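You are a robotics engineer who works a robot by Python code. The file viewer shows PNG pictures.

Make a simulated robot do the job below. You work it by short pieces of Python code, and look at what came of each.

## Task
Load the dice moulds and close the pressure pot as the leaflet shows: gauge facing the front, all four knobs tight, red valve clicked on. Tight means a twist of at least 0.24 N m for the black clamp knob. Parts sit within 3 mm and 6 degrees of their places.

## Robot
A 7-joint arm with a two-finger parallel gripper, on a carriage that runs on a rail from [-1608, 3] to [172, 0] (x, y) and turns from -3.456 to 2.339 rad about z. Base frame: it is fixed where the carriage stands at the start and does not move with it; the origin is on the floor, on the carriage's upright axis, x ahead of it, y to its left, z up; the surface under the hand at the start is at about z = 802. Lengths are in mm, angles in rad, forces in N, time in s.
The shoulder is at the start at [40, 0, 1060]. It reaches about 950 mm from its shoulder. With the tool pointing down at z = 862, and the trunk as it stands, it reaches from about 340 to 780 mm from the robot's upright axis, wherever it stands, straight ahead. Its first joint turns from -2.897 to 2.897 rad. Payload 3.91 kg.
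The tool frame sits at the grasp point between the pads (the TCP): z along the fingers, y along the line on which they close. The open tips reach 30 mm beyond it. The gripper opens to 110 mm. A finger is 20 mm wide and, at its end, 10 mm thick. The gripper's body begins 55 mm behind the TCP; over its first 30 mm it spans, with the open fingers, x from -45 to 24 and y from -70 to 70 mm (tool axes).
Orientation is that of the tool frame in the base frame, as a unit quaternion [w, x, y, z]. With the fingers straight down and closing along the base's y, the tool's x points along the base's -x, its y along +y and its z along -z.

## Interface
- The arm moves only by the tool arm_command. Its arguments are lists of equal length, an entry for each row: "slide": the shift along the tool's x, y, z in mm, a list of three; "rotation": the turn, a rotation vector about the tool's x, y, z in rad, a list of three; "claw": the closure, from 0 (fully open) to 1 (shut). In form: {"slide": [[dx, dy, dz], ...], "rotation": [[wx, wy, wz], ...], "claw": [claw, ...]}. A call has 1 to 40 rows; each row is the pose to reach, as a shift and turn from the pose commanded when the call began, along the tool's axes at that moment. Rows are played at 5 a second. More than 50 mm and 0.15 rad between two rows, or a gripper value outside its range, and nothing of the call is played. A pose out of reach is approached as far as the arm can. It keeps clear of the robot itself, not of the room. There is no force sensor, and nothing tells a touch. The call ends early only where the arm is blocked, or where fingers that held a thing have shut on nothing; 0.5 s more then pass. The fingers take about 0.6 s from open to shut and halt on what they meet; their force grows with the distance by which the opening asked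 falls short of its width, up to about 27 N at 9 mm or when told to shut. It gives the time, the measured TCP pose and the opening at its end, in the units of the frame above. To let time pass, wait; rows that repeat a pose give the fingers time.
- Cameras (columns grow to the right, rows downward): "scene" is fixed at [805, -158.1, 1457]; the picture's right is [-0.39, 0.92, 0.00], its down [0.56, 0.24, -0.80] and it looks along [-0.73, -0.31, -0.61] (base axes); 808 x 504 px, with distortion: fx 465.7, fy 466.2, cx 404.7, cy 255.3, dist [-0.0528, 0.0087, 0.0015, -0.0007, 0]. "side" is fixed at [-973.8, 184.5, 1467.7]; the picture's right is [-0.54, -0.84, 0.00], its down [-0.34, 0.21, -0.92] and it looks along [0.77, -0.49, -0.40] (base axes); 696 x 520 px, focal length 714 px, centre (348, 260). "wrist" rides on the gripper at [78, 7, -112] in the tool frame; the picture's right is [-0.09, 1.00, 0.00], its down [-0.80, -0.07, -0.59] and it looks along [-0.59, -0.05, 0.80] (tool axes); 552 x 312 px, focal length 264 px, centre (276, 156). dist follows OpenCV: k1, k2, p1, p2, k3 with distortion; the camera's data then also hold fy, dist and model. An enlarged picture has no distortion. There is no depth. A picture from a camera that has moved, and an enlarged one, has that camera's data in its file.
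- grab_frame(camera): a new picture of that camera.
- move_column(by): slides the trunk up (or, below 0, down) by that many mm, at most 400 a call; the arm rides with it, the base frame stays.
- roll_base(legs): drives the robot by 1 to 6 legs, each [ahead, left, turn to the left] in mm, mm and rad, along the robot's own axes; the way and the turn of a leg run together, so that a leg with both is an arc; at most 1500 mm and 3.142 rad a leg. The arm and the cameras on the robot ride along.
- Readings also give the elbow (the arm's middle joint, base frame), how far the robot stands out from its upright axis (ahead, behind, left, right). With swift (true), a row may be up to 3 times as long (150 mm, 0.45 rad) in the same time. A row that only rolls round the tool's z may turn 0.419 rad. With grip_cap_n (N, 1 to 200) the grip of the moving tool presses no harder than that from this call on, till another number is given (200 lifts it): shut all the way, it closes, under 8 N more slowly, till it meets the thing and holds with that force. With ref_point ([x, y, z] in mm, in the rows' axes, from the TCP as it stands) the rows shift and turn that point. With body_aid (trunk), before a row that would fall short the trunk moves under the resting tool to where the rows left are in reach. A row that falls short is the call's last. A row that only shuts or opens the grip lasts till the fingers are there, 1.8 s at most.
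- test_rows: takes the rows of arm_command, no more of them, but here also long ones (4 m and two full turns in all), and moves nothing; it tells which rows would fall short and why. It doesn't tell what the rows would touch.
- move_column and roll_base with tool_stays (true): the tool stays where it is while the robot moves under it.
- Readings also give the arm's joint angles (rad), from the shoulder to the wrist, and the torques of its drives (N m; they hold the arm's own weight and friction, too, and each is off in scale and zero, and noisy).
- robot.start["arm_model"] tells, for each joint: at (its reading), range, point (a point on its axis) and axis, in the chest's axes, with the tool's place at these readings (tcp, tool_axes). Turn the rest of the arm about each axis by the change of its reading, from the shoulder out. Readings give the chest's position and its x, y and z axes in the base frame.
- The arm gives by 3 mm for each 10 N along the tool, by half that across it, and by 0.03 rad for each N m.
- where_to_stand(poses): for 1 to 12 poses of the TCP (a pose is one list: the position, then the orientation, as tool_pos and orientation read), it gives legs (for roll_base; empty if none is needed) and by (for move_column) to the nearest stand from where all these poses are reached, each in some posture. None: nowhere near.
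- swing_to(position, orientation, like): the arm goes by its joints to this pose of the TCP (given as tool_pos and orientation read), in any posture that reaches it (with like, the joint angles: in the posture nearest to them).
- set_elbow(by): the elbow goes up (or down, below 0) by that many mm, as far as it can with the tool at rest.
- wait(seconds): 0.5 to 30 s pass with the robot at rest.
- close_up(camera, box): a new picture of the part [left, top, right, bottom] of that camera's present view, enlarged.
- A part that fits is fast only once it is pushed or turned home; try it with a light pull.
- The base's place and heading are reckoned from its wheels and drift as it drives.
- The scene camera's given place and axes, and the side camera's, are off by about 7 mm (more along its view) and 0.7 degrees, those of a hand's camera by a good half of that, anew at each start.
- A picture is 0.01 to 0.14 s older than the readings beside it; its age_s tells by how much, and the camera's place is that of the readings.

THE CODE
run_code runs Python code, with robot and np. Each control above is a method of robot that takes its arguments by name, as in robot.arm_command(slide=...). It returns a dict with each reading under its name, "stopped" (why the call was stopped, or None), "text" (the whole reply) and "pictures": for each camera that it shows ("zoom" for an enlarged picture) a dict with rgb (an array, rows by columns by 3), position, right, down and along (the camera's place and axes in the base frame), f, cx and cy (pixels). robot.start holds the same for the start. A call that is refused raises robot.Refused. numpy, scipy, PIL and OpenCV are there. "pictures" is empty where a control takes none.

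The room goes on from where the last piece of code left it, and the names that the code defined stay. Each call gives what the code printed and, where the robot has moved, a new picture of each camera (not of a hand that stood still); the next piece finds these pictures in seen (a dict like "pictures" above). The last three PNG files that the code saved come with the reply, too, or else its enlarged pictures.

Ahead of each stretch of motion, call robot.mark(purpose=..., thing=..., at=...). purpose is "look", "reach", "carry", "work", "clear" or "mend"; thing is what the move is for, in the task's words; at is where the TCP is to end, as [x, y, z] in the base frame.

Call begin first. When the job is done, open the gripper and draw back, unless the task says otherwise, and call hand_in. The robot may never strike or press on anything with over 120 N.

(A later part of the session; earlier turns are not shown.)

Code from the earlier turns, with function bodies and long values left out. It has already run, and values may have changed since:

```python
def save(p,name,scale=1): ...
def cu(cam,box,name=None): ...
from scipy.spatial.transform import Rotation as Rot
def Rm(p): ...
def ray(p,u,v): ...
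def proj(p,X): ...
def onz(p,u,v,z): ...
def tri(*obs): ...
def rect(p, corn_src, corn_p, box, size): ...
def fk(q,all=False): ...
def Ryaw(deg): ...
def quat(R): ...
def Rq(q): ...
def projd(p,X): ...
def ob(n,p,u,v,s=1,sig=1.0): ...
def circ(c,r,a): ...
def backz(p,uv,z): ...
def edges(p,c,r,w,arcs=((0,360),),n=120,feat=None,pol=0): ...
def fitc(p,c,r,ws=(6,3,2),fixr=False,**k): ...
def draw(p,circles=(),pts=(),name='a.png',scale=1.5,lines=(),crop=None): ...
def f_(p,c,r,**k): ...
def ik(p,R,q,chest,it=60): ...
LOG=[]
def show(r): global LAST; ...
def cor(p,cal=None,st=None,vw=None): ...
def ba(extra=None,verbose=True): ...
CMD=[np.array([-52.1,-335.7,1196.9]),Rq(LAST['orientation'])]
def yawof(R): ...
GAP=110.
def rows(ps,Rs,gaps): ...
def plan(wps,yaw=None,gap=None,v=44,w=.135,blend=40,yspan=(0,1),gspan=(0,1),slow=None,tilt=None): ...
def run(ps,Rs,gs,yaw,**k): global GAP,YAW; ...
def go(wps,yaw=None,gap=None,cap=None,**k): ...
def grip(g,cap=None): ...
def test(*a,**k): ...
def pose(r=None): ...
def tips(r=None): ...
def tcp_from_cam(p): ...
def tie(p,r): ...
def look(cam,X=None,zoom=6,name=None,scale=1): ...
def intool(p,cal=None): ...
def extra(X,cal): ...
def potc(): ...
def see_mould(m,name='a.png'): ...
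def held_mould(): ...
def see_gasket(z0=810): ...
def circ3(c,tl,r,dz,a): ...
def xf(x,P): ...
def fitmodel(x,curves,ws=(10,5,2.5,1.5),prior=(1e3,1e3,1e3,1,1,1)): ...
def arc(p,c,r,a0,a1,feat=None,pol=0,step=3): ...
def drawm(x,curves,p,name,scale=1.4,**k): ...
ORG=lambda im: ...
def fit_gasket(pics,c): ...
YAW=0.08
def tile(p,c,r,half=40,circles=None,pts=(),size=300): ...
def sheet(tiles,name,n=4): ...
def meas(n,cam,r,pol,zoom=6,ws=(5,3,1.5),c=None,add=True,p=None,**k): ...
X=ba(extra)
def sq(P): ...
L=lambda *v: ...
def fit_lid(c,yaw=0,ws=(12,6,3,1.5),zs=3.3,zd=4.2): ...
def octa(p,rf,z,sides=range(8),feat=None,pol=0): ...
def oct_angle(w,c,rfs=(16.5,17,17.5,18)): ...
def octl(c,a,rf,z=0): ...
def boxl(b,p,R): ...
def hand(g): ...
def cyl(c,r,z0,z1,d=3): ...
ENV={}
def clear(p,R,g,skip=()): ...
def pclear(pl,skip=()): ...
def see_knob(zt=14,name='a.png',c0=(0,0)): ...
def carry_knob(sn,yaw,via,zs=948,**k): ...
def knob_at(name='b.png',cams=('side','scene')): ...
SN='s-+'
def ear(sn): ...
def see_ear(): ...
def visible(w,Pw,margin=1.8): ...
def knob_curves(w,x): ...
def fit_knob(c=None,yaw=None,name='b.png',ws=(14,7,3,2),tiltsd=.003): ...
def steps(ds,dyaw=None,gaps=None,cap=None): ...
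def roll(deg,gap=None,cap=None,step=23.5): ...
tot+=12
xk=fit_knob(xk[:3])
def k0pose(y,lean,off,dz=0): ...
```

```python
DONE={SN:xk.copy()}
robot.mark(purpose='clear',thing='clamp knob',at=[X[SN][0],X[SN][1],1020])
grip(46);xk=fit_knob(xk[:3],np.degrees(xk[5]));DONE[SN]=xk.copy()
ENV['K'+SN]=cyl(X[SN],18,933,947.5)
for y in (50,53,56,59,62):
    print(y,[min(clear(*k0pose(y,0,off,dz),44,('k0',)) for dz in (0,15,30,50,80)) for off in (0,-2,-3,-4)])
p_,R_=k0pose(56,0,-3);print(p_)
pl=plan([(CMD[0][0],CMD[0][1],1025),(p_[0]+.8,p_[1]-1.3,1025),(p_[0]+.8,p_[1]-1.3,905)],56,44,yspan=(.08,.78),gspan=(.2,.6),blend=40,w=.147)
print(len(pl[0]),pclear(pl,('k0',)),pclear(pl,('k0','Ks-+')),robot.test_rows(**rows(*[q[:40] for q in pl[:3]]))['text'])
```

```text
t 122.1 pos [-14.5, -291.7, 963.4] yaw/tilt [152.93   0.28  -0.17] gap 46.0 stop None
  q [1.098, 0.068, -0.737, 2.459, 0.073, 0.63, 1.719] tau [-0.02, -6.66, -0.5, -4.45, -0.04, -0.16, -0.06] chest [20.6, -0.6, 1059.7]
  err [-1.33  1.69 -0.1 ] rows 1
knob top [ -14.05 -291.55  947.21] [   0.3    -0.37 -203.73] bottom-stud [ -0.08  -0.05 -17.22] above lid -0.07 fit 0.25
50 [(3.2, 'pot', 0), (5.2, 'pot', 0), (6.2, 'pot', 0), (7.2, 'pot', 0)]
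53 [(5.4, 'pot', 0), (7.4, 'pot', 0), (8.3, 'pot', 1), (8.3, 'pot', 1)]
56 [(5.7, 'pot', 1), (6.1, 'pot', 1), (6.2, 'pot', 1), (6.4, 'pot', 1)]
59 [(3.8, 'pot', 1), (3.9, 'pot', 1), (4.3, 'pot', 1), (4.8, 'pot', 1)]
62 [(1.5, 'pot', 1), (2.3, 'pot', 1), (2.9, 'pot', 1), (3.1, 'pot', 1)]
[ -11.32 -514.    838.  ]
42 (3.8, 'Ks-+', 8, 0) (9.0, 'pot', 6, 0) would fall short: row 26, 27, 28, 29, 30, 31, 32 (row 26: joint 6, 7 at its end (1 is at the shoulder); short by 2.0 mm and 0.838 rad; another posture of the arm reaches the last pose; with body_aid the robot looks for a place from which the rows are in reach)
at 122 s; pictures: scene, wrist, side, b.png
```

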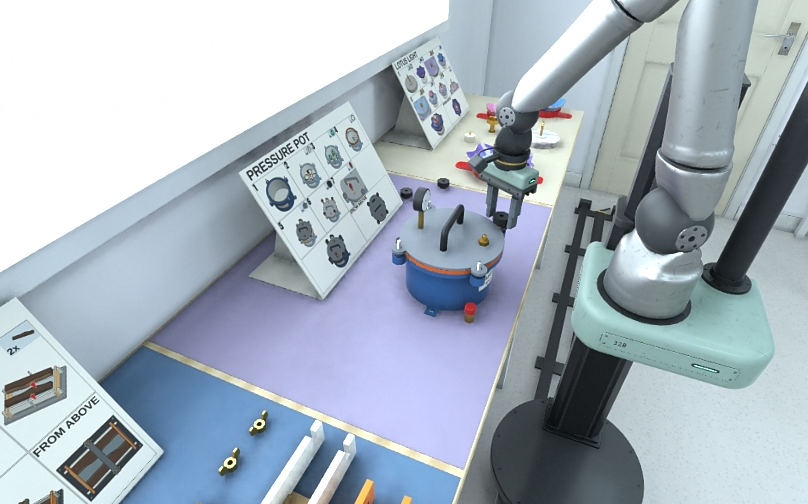

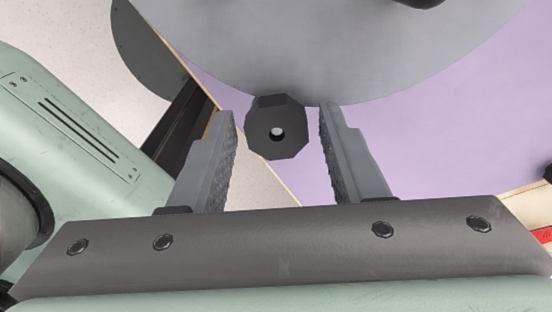

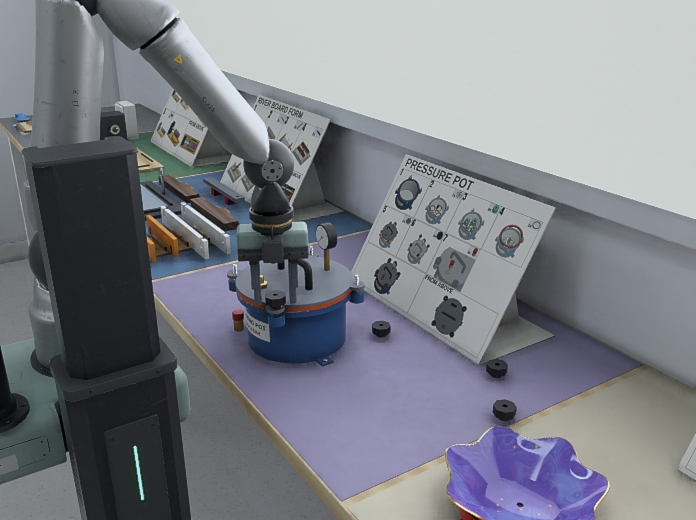

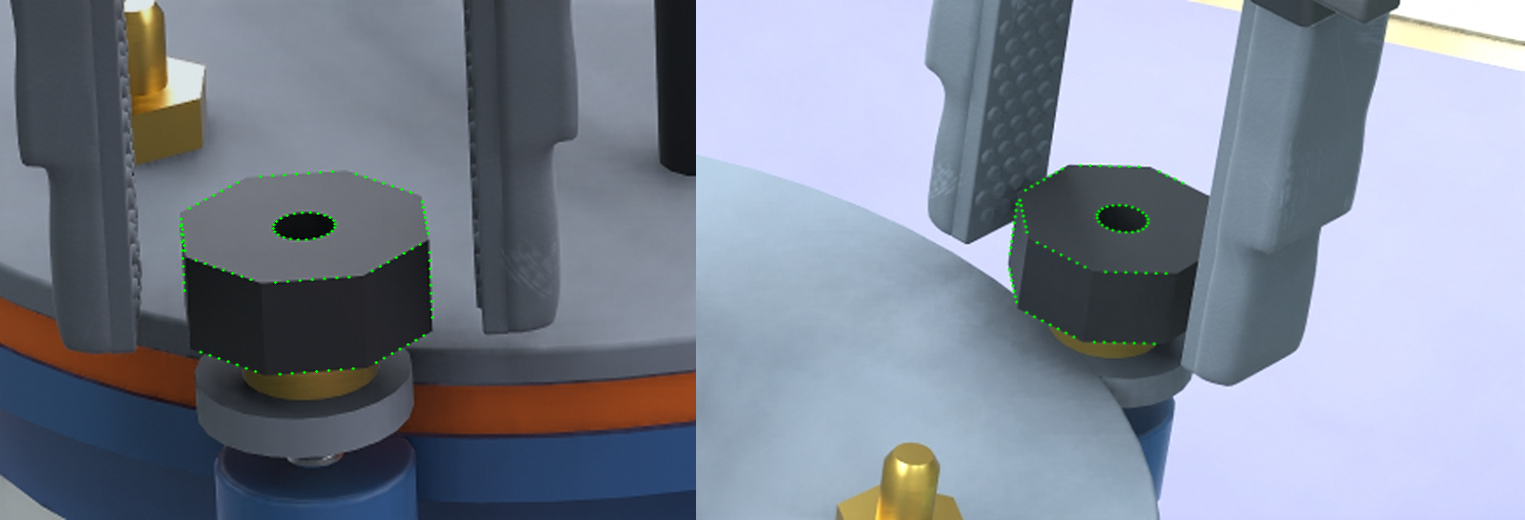

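```python
def rows(ps,Rs,gaps):
    p0,R0=CMD;rv=[];prev=np.zeros(3)
    for R in Rs:
        v=Rot.from_matrix(R0.T@R).as_rotvec();n=np.linalg.norm(v)
        if n>1e-6:
            alt=v*(1-2*np.pi/n)
            if np.linalg.norm(alt-prev)<np.linalg.norm(v-prev): v=alt
        rv.append(v.tolist());prev=v
    return dict(slide=[(R0.T@(np.asarray(p)-p0)).tolist() for p in ps],rotation=rv,claw=[float(np.clip(1-g/110,0,1)) for g in gaps])
p_,R_=k0pose(54,0,-2.5);print(p_)
pl=plan([(CMD[0][0],CMD[0][1],1025),(p_[0]+.8,p_[1]-1.3,1025),(p_[0]+.8,p_[1]-1.3,895)],54,45,yspan=(.03,.86),gspan=(.2,.6),blend=40,w=.148)
print(len(pl[0]),pclear(pl,('k0',)),pclear(pl,('k0','Ks-+')),robot.test_rows(**rows(*[q[:40] for q in pl[:3]]))['text'])
```

```text
[ -11.11 -513.53  838.  ]
38 (3.8, 'Ks-+', 8, 0) (9.1, 'pot', 6, 0) every row is in reach
at 122 s; pictures: scene, wrist, side
```

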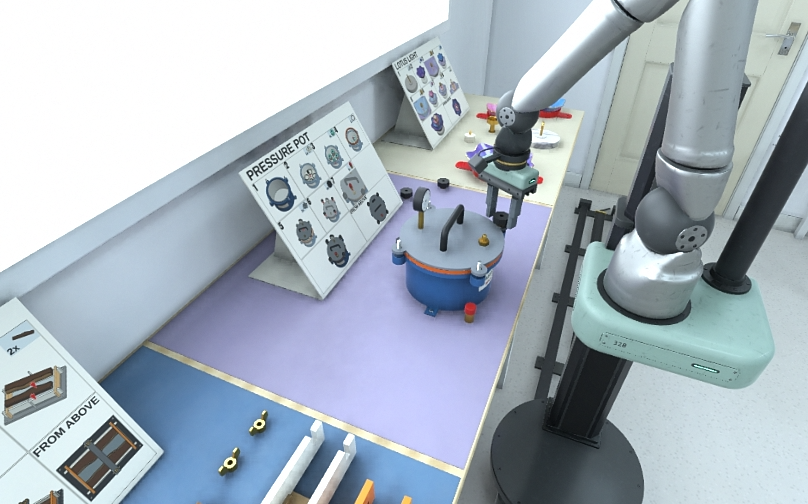

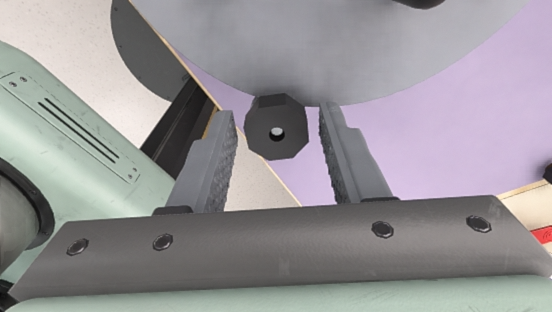

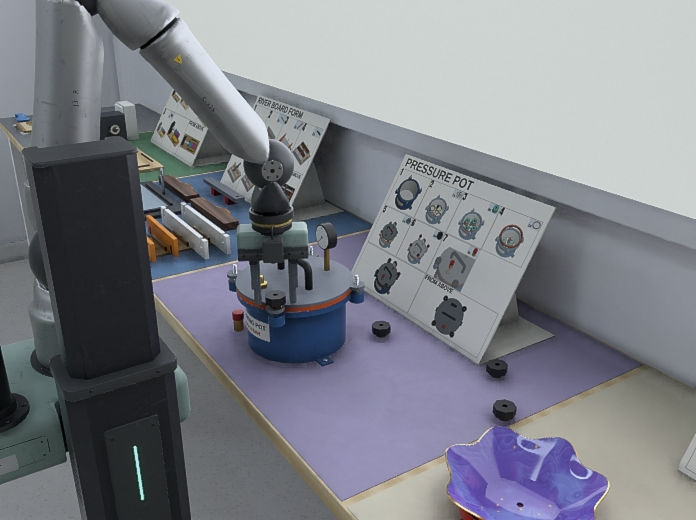

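```python
robot.mark(purpose='reach',thing='clamp knob',at=p_.tolist())
run(*pl)
print(min(clear(pose()[0]-[0,0,dz],pose()[1],45,('k0',)) for dz in (0,20,40,57)))
p,kc,ka=see_knob(LAST['tool_pos'][2]-824,c0=(-2.5,0))
ln=sum([boxl(b,*pose()) for b in hand(45)[:2]],[])
draw(cor(look('side',pose()[0]+[0,0,30],4)),[],[],'c.png',1.3,ln);draw(cor(look('scene',pose()[0]+[0,0,60],5)),[],[],'b.png',1.3,ln);
```

```text
t 130.0 pos [-11.9, -513.6, 893.6] yaw/tilt [53.85  0.41  0.05] gap 46.0 stop None
  q [1.646, 0.628, -0.079, 1.798, 0.059, 0.721, -2.693] tau [0.23, -19.96, -0.28, -4.84, -0.02, -0.14, -0.09] chest [20.5, -0.5, 1059.6]
  err [-1.59  1.23 -1.4 ] rows 38
(7.5, 'pot', 1)
knob in tool (array([-2.96, -1.01, 69.6 ]), 4.19681534529466, 0.054308825392118454, 40) (np.float64(4.7673363992641296), np.float64(30.5), np.float64(16.500000000000007))
at 130 s; pictures: scene, wrist, side, a.png, c.png, b.png
```

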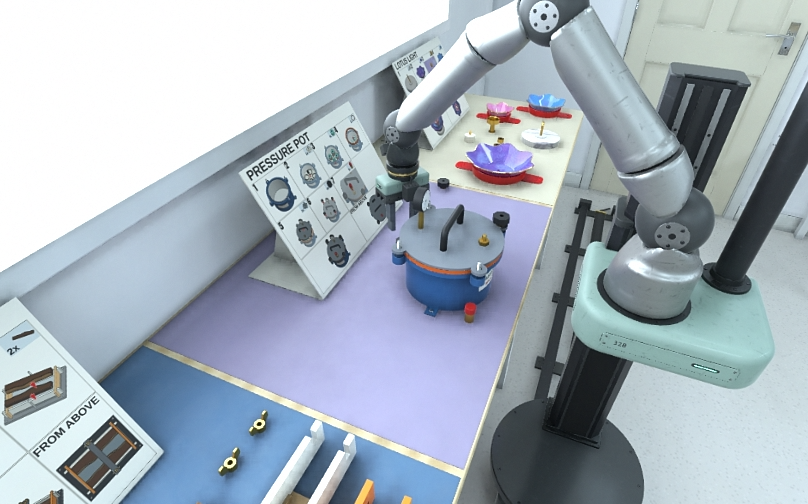

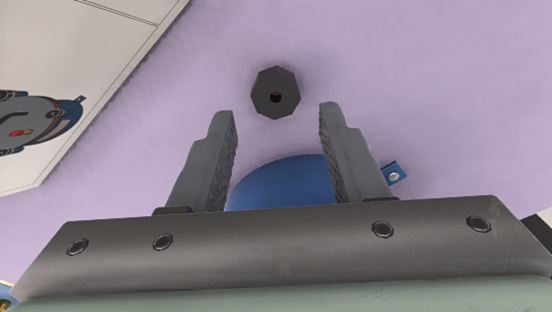

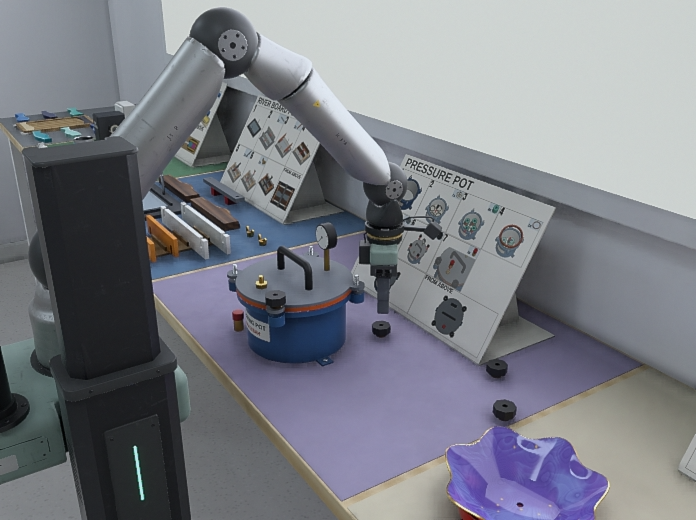

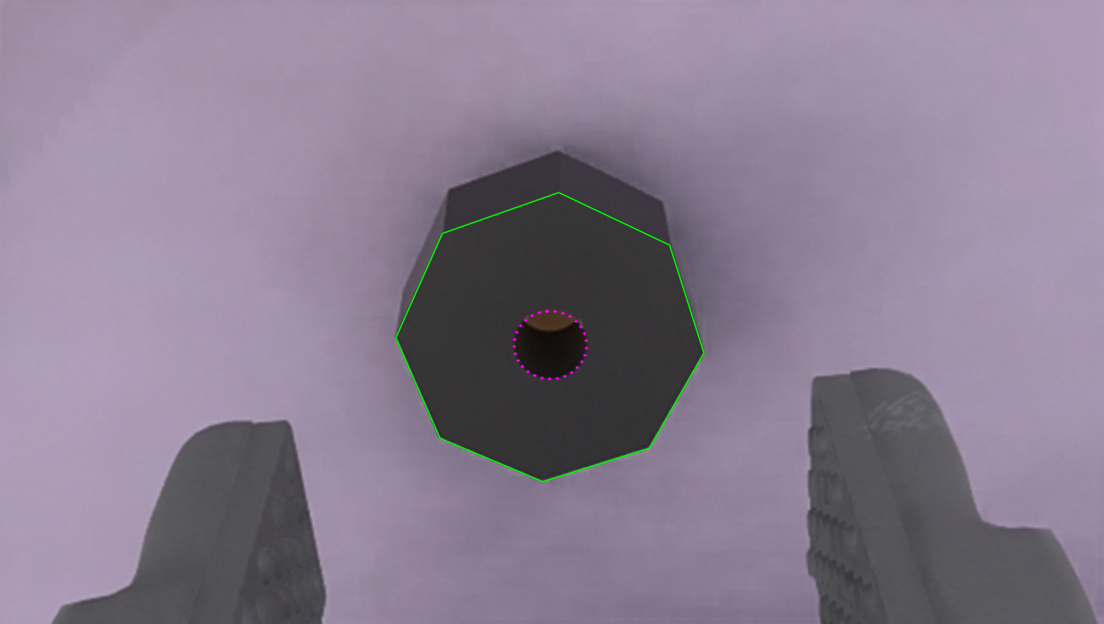

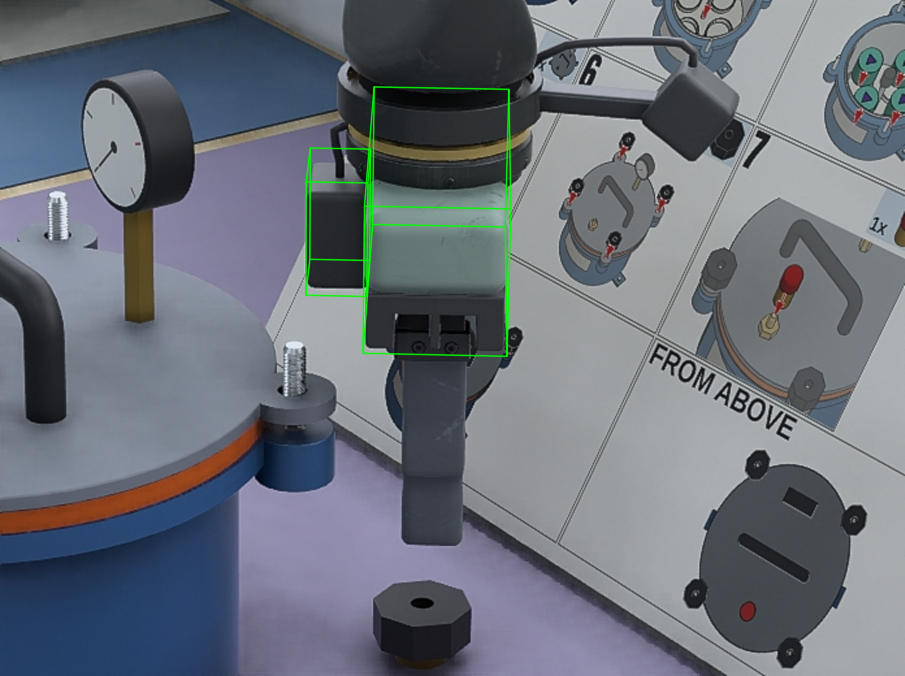

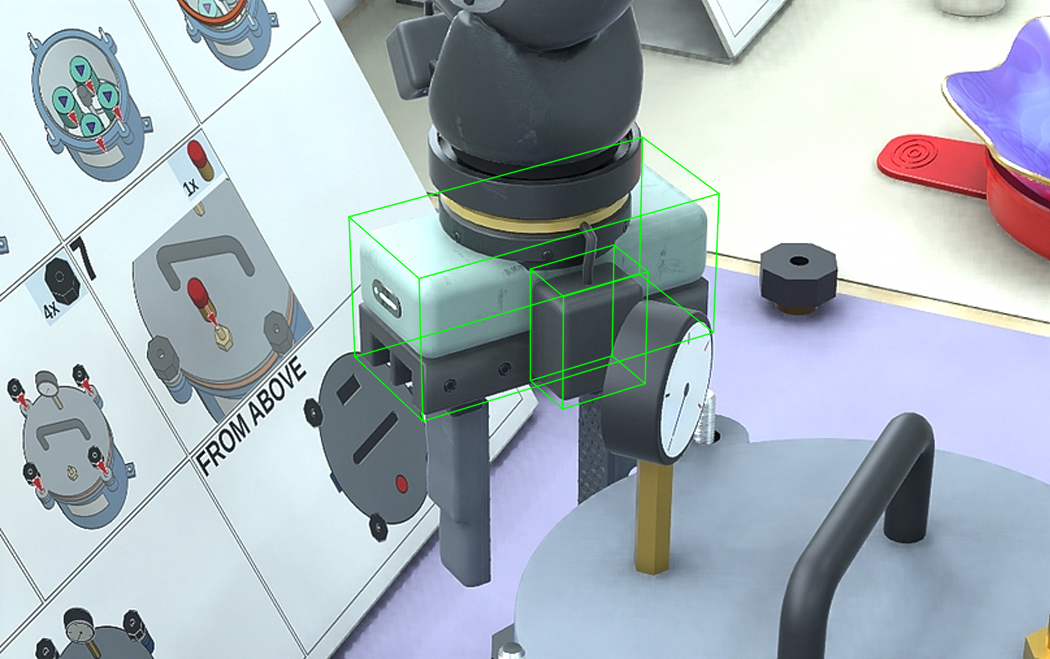

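```python
d=CMD[1]@np.array([-1.2,-1,0])
go([(CMD[0][0]+d[0],CMD[0][1]+d[1],839.5)],v=22)
assert LAST['tool_pos'][2]<840
grip(0,12);ZT=LAST['tool_pos'][2]-824+.5;ENV.pop('k0')
p,kc,ka=see_knob(ZT,c0=(-1.5,0))
```

```text
t 131.3 pos [-10.4, -513.2, 838.4] yaw/tilt [53.74  0.31  0.1 ] gap 46.0 stop None
  q [1.655, 0.73, -0.065, 1.805, 0.063, 0.611, -2.693] tau [0.44, -20.88, -0.22, -4.37, -0.03, -0.15, -0.08] chest [20.5, -0.6, 1059.6]
  err [-1.61  1.25 -1.1 ] rows 5
t 132.4 pos [-10.3, -513.1, 838.6] yaw/tilt [53.74  0.31  0.1 ] gap 35.0 stop None
  q [1.655, 0.73, -0.065, 1.805, 0.061, 0.611, -2.691] tau [-0.24, -20.08, -0.61, -4.76, -0.13, -0.01, -0.04] chest [20.5, -0.5, 1059.6]
  err [-1.51  1.35 -0.9 ] rows 1
knob in tool (array([-1.74,  0.06, 15.1 ]), 4.25664164157498, 0.0382344147841609, 48) (np.float64(3.952014071471016), np.float64(30.0), np.float64(16.60000000000001))
at 132 s; pictures: scene, wrist, side, a.png
```

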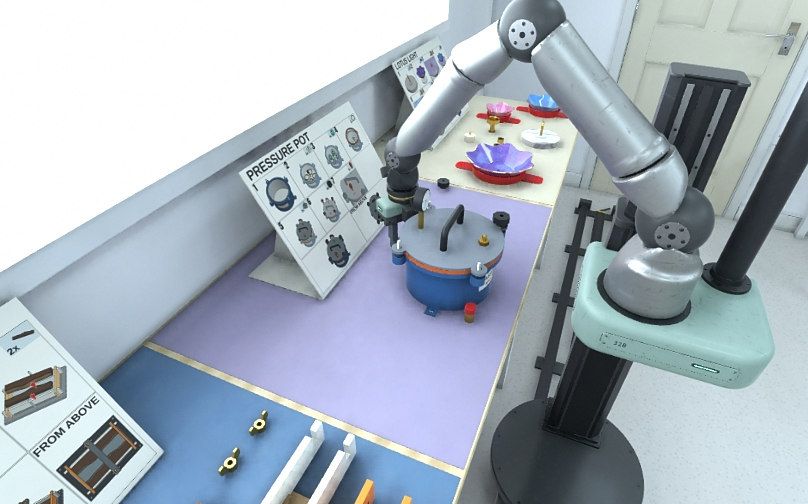

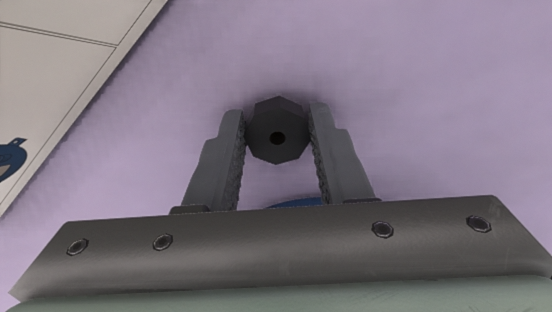

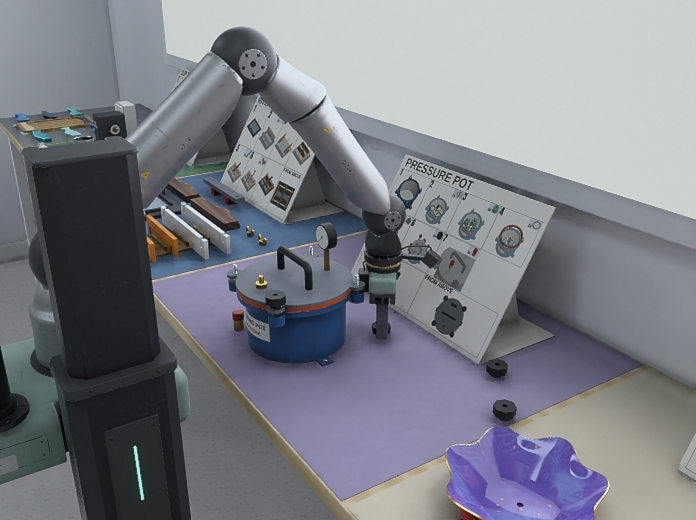

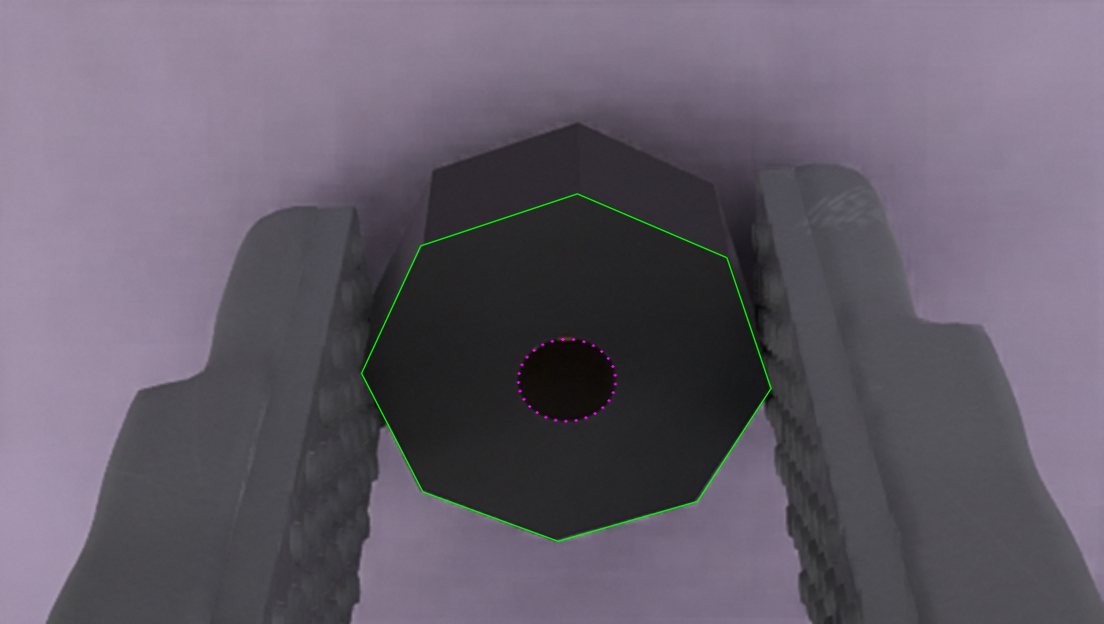

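```python
SN='s+-'
carry_knob(SN,72,[(CMD[0][0],CMD[0][1],1015),(125,-525,1020)],yspan=(.4,.85))
p,kc,ka=see_knob(ZT,c0=kc[:2])
xk=fit_knob(yaw=YAW-ka[1])
```

```text
(8.0, 'pot', 0, 0)
t 135.3 pos [144.9, -453.9, 984.3] yaw/tilt [71.61  0.07  0.09] gap 34.9 stop None
  q [1.421, 0.361, 0.047, 1.943, -0.026, 0.841, -2.613] tau [-0.21, -15.24, 0.44, -6.41, 0.02, -0.04, -0.05] chest [20.5, -0.4, 1059.6]
  err [-2.31  1.39 -1.8 ] rows 12
knob in tool (array([-1.73,  0.08, 15.1 ]), 4.272348876915576, 0.0034093290799428466, 48) (np.float64(4.100111872658411), np.float64(31.0), np.float64(16.60000000000001))
knob top [ 146.35 -452.18  969.06] [ 0.02 -0.03 40.79] bottom-stud [-0.53  0.65  4.29] above lid 21.51 fit 0.22
at 135 s; pictures: scene, wrist, side, a.png, b.png
```

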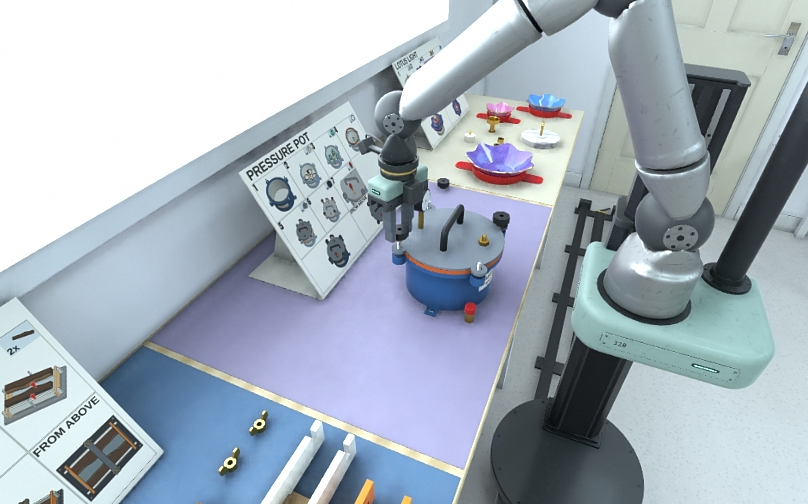

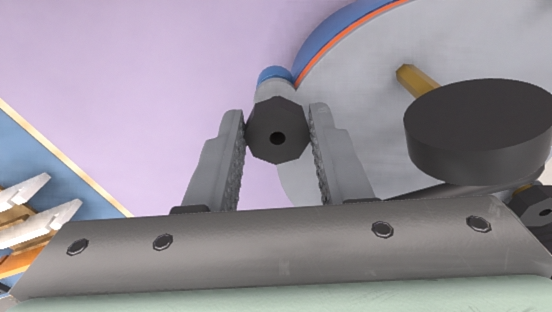

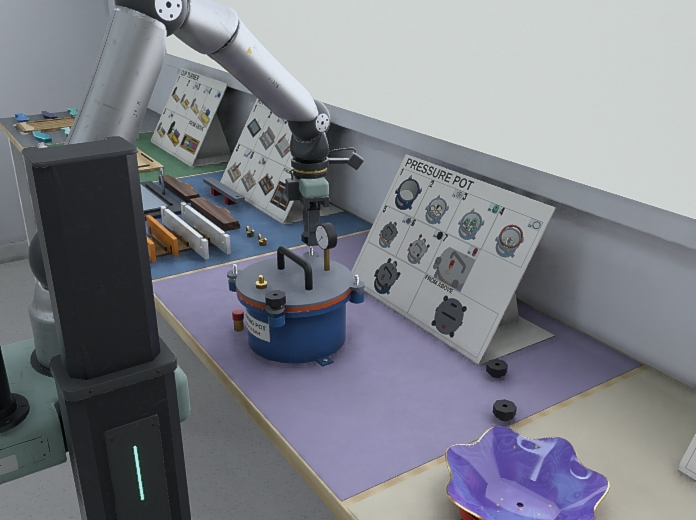

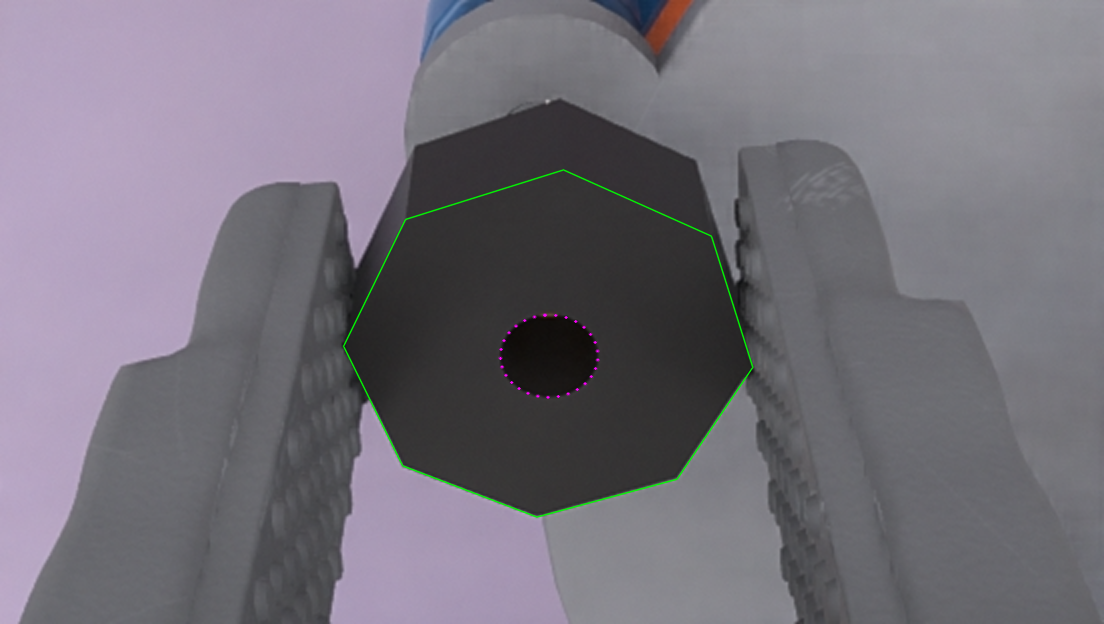

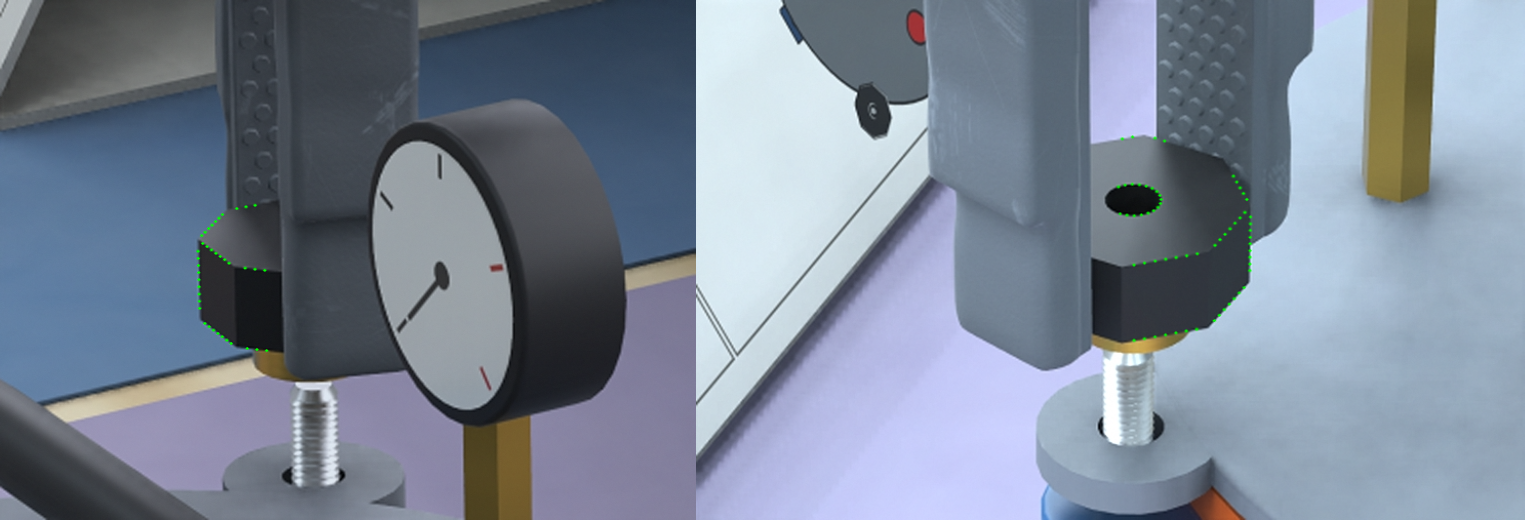

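```python
def seat_knob():
    global xk
    e=X[SN][:2]-xf(xk,np.array([[0,0,-22.]]))[0][:2];D=xk[2]-22-ear(SN)[2]-3.75+2.0
    steps([(e[0],e[1],-z) for z in (1.5,3.5,6.5,10.5,14.5,D-2,D)])
    xk=fit_knob(np.r_[X[SN][:2],xk[2]-D+2],np.degrees(xk[5]))
seat_knob()
```

```text
t 136.9 pos [145.8, -454.8, 966.1] yaw/tilt [71.61  0.07  0.09] gap 35.1 stop None
  q [1.419, 0.391, 0.045, 1.955, -0.03, 0.799, -2.608] tau [0.09, -12.92, 0.08, -4.9, -0.03, -0.33, -0.12] chest [20.4, -0.2, 1059.7]
  err [-1.94  1.14 -0.24] rows 7
knob top [ 146.86 -452.73  951.31] [ 0.01  0.08 40.73] bottom-stud [ -0.05   0.08 -13.46] above lid 3.76 fit 0.15
at 137 s; pictures: scene, wrist, side, b.png
```

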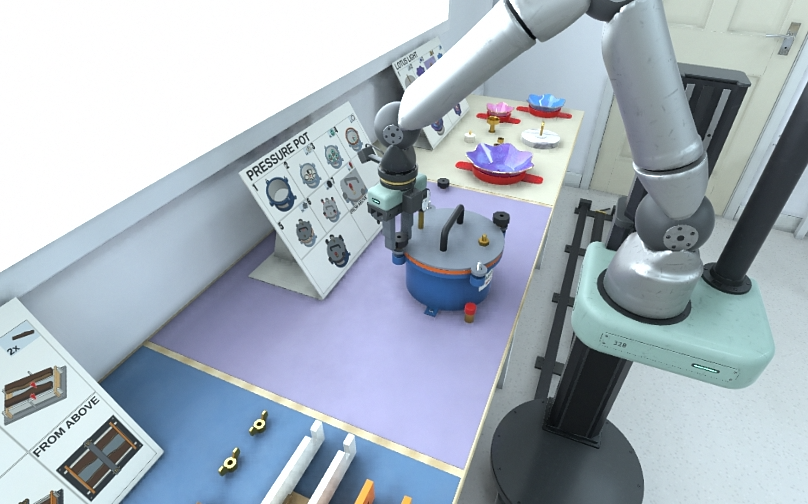

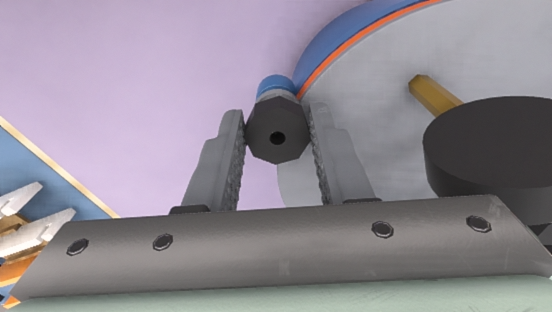

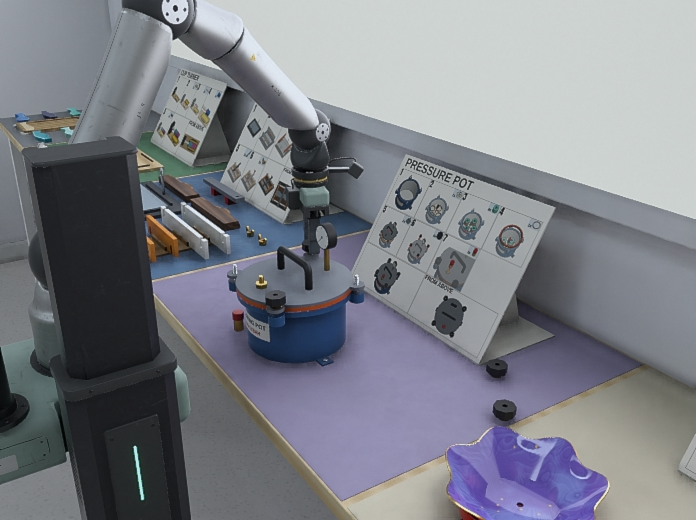

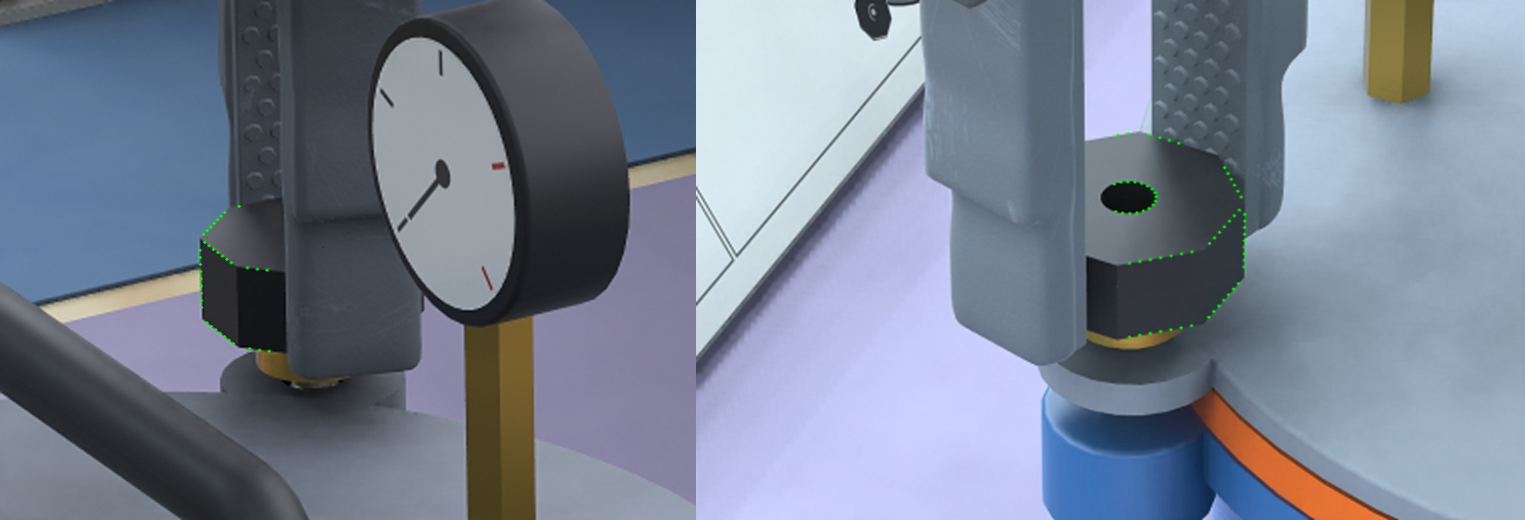

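```python
def roll2(deg,ref=(0,0,0),shift=(0,0,0),step=23.5):
    n=int(np.ceil(abs(deg)/step+(1 if abs(deg)>2*step else 0)));wt=np.ones(n)
    if abs(deg)>2*step: wt[0]=wt[-1]=.5
    f=np.cumsum(wt)/wt.sum();ref=np.array(ref,float);Rs=[CMD[1]@Rot.from_euler('z',-deg*k,degrees=True).as_matrix() for k in f]
    return run([CMD[0]+CMD[1]@ref-R@ref+np.array(shift)*k for R,k in zip(Rs,f)],Rs,[GAP]*n,YAW+deg)
robot.mark(purpose='work',thing='clamp knob',at=[X[SN][0],X[SN][1],961])
A0=np.degrees(xk[5])
roll2(-320,ref=(-1.6,0,0),shift=(0,0,-1))
xk=fit_knob(xk[:3]-[0,0,1.1],A0-320)
```

```text
t 140.3 pos [147.7, -454.4, 965.1] yaw/tilt [111.92   0.28   0.19] gap 35.2 stop None
  q [0.494, 0.74, -1.194, 1.953, 0.808, 1.042, 2.267] tau [-0.16, -13.66, -4.88, -4.47, 0.24, 0.19, -0.04] chest [19.7, -0.8, 1058.6]
  err [-1.13  1.5  -0.24] rows 15
knob top [ 146.93 -452.74  950.23] [   0.06   -0.   -278.99] bottom-stud [  0.05   0.07 -14.54] above lid 2.68 fit 0.245
at 140 s; pictures: scene, wrist, side, b.png
```

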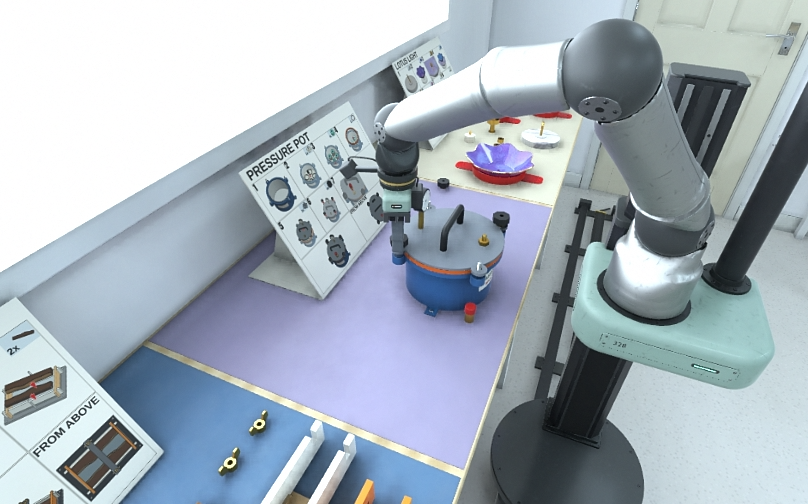

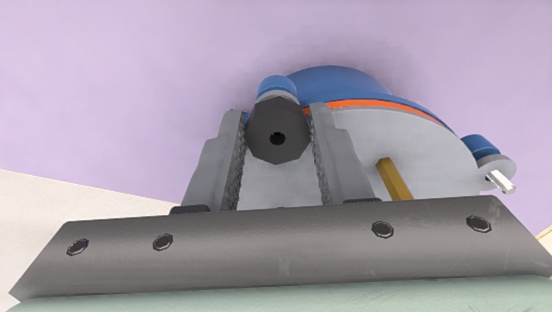

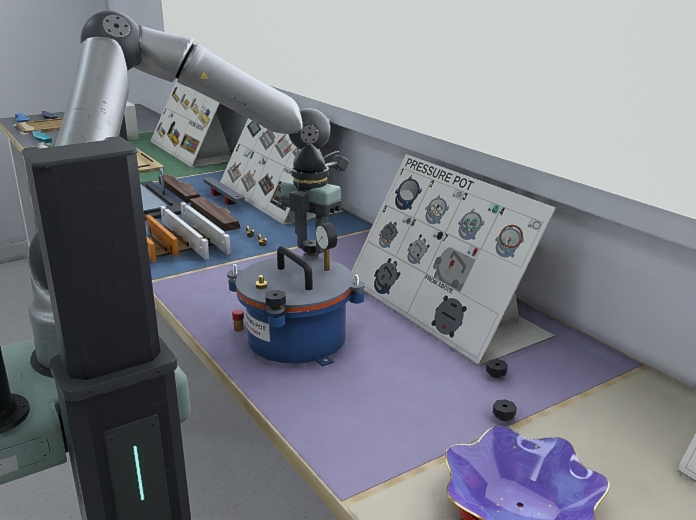

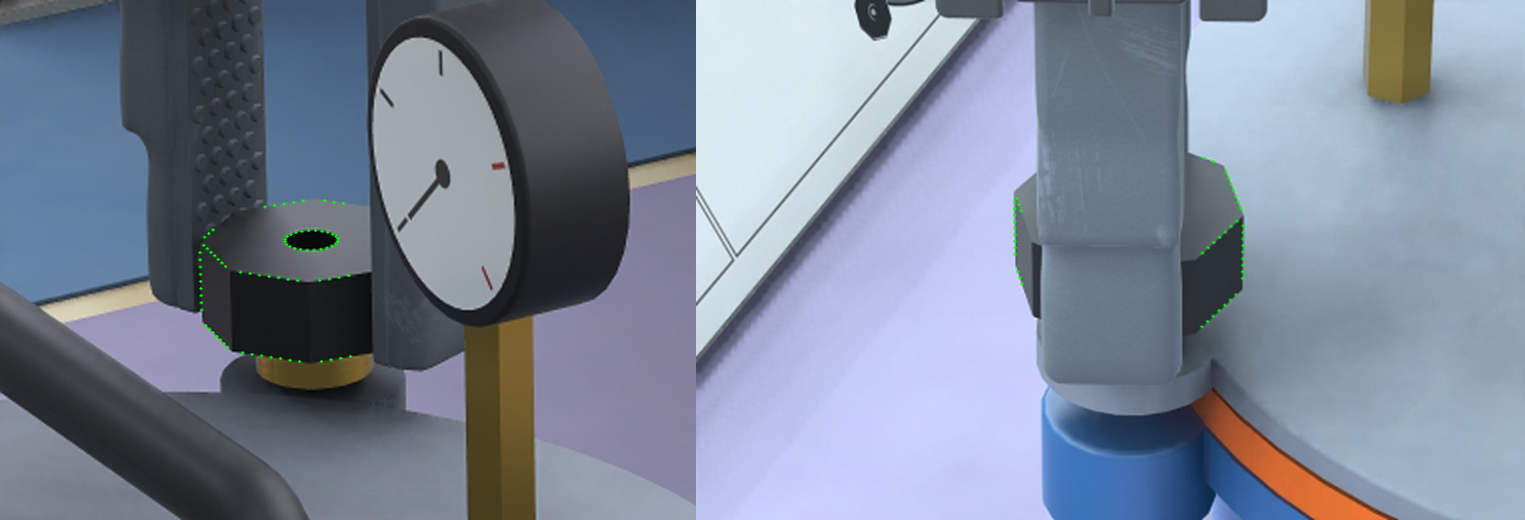

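```python
sh=CMD[1]@np.array([-1.6,0,0])+[0,0,-1]
grip(47);roll2(329,shift=sh)
p,kc_,ka=see_knob(LAST['tool_pos'][2]-xk[2])
```

```text
t 140.8 pos [148.8, -453.3, 963.8] yaw/tilt [111.92   0.28   0.19] gap 47.1 stop None
  q [0.494, 0.742, -1.192, 1.955, 0.81, 1.04, 2.267] tau [0.53, -14.59, -6.09, -4.32, -0.03, -0.15, -0.15] chest [19.8, -0.9, 1058.6]
  err [-0.03  2.6  -1.54] rows 1
t 144.2 pos [147.2, -453.6, 962.8] yaw/tilt [80.92  0.51 -0.28] gap 47.1 stop None
  q [1.454, 0.393, 0.094, 1.963, -0.061, 0.785, -2.738] tau [0.25, -15.47, 0.63, -5.75, 0.02, -0.18, -0.09] chest [19.7, -0.9, 1058.6]
  err [-1.03  0.82 -1.54] rows 15
knob in tool (array([-0.1 ,  0.73, 12.57]), 4.267621714584322, 0.005755514086314584, 48) (np.float64(4.4387547567020444), np.float64(0.0), np.float64(16.500000000000007))
at 144 s; pictures: scene, wrist, side, a.png
```

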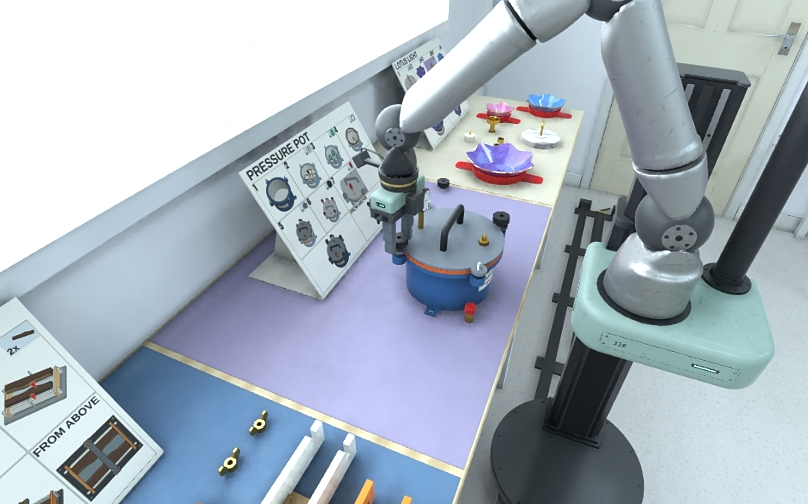

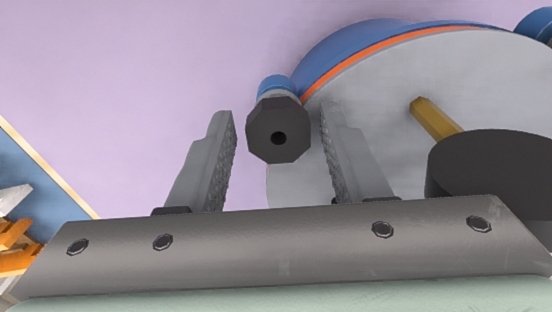

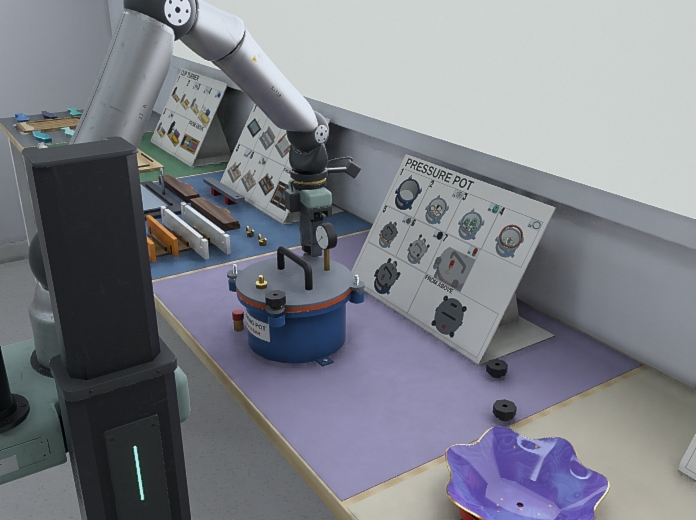

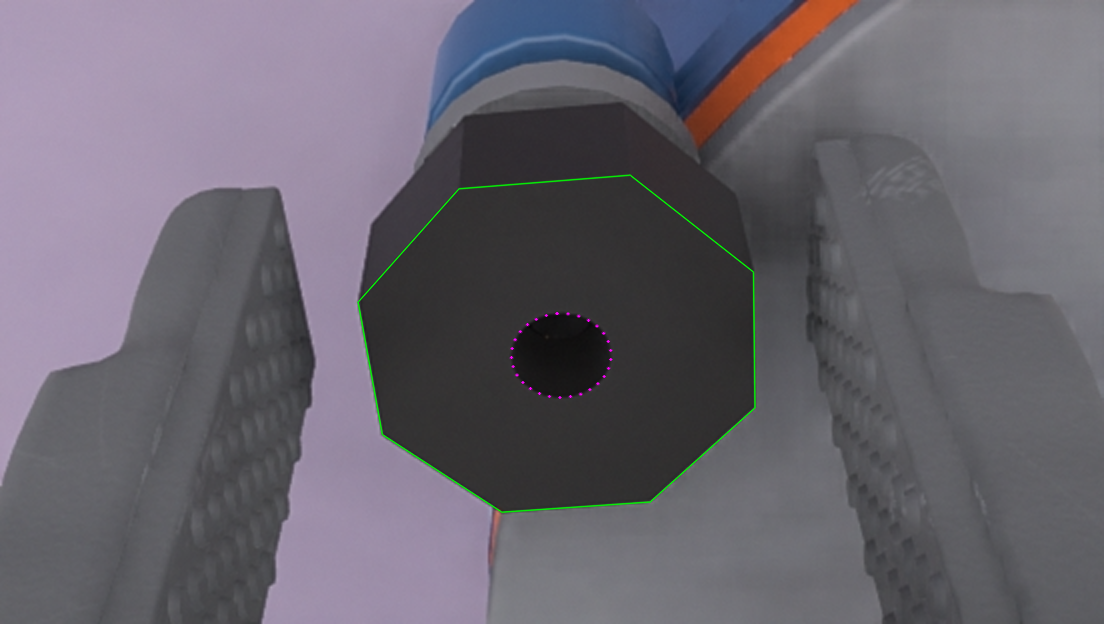

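```python
print(min(clear(pose()[0],Ryaw(y),47,('pot',)) for y in range(0,360,5)))
def finish_knob(done):
    global xk
    for i in range(2):
        if i: grip(46);roll(315)
        grip(0,12);roll(-315);done+=315;z0=xk[2];xk=fit_knob(xk[:3]-[0,0,1.1],name=None)
        assert LAST['joint torques'][6]<.1 and abs(z0-xk[2]-1.1)<.45
    grip(46);roll(180);grip(0,18);roll(-(1100-done));done=1100
    while LAST['joint torques'][6]<.29 and LAST['finger_gap']<33.8 and done<1150:
        s=float(np.clip((.36-LAST['joint torques'][6])/.012,5,16));roll(-s);done+=s
    print('turned',done);xk=fit_knob(xk[:3]-[0,0,.45],YAW+2.5)
finish_knob(320)
```

```text
(9.7, 'gauge', 0)
t 145.3 pos [146.9, -452.5, 962.2] yaw/tilt [80.67  0.59 -0.2 ] gap 32.8 stop None
  q [1.454, 0.391, 0.093, 1.965, -0.061, 0.785, -2.735] tau [-1.28, -15.59, 1.53, -5.43, 0.28, 0.02, -0.1] chest [19.6, -0.9, 1058.6]
  err [-1.33  1.92 -2.14] rows 1
t 148.9 pos [147.2, -453.2, 962.3] yaw/tilt [125.59   0.25   0.26] gap 32.8 stop None
  q [0.52, 0.705, -1.141, 1.96, 0.77, 1.004, 2.058] tau [-0.58, -15.81, -6.37, -6.15, 0.37, -0.07, -0.1] chest [20.1, 0.3, 1060.1]
  err [-1.03  1.22 -2.04] rows 15
knob top [ 146.94 -452.78  949.14] [   0.2     0.   -233.89] bottom-stud [  0.09   0.02 -15.62] above lid 1.59 fit 0.22
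t 149.6 pos [146.5, -453.2, 963.7] yaw/tilt [126.1    0.15   0.21] gap 46.0 stop None
  q [0.52, 0.703, -1.141, 1.96, 0.766, 1.005, 2.051] tau [0.35, -14.48, -5.74, -4.37, -0.04, -0.09, -0.14] chest [20.1, 0.4, 1060.1]
  err [-1.73  1.22 -0.64] rows 1
t 153.0 pos [147.4, -453.7, 961.9] yaw/tilt [81.08  0.16  0.01] gap 46.0 stop None
  q [1.463, 0.396, 0.099, 1.963, -0.059, 0.787, -2.742] tau [-0.36, -16.27, 0.47, -5.44, -0.09, -0.09, -0.08] chest [20.0, 0.3, 1060.0]
  err [-0.83  0.72 -2.44] rows 15
t 154.0 pos [147.2, -453.6, 962.1] yaw/tilt [81.08  0.25 -0.06] gap 33.1 stop None
  q [1.461, 0.396, 0.099, 1.963, -0.061, 0.787, -2.742] tau [-1.43, -15.29, 1.87, -6.77, 0.41, -0.62, -0.05] chest [19.9, 0.5, 1060.0]
  err [-1.03  0.82 -2.24] rows 1
t 157.4 pos [147.7, -451.3, 962.5] yaw/tilt [125.74   0.25   0.26] gap 33.1 stop None
  q [0.524, 0.702, -1.134, 1.962, 0.763, 1.0, 2.058] tau [-0.96, -16.14, -6.24, -7.52, 0.77, -0.48, -0.03] chest [20.0, 0.4, 1060.2]
  err [-0.53  3.12 -1.84] rows 15
knob top [ 146.96 -452.79  948.04] [   0.06    0.01 -233.88] bottom-stud [  0.08   0.03 -16.73] above lid 0.49 fit 0.24
t 157.9 pos [148.0, -452.8, 964.3] yaw/tilt [125.64   0.05  -0.1 ] gap 46.0 stop None
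  q [0.522, 0.696, -1.136, 1.963, 0.768, 0.993, 2.058] tau [0.66, -14.86, -5.52, -4.32, -0.09, -0.18, -0.14] chest [20.2, 0.3, 1060.2]
  err [-0.23  1.62 -0.04] rows 1
t 160.1 pos [148.0, -452.7, 963.9] yaw/tilt [-54.     0.15  -0.05] gap 46.0 stop None
  q [1.044, 0.422, -0.405, 1.963, 0.223, 0.799, -0.632] tau [-0.24, -15.13, -1.8, -5.39, 0.04, -0.08, -0.07] chest [20.2, 0.3, 1060.2]
  err [-0.23  1.72 -0.44] rows 9
t 161.2 pos [147.9, -452.6, 963.9] yaw/tilt [-54.    0.1  -0.2] gap 32.6 stop None
  q [1.042, 0.422, -0.407, 1.963, 0.223, 0.799, -0.632] tau [0.35, -14.58, -1.33, -5.64, 0.02, 0.04, -0.15] chest [20.1, 0.3, 1060.2]
  err [-0.33  1.82 -0.44] rows 1
t 163.2 pos [146.8, -452.2, 961.5] yaw/tilt [156.35   0.2    0.16] gap 33.1 stop None
  q [0.586, 0.625, -1.026, 1.963, 0.663, 0.941, 1.604] tau [-1.11, -15.53, -4.91, -6.29, 0.89, -0.08, 0.32] chest [20.0, 0.2, 1060.0]
  err [-1.43  2.22 -2.84] rows 8
turned 1100
knob top [ 146.98 -452.84  947.55] [   0.09   -0.05 -199.79] bottom-stud [  0.11  -0.03 -17.21] above lid 0.01 fit 0.24
at 163 s; pictures: scene, wrist, side, b.png
```

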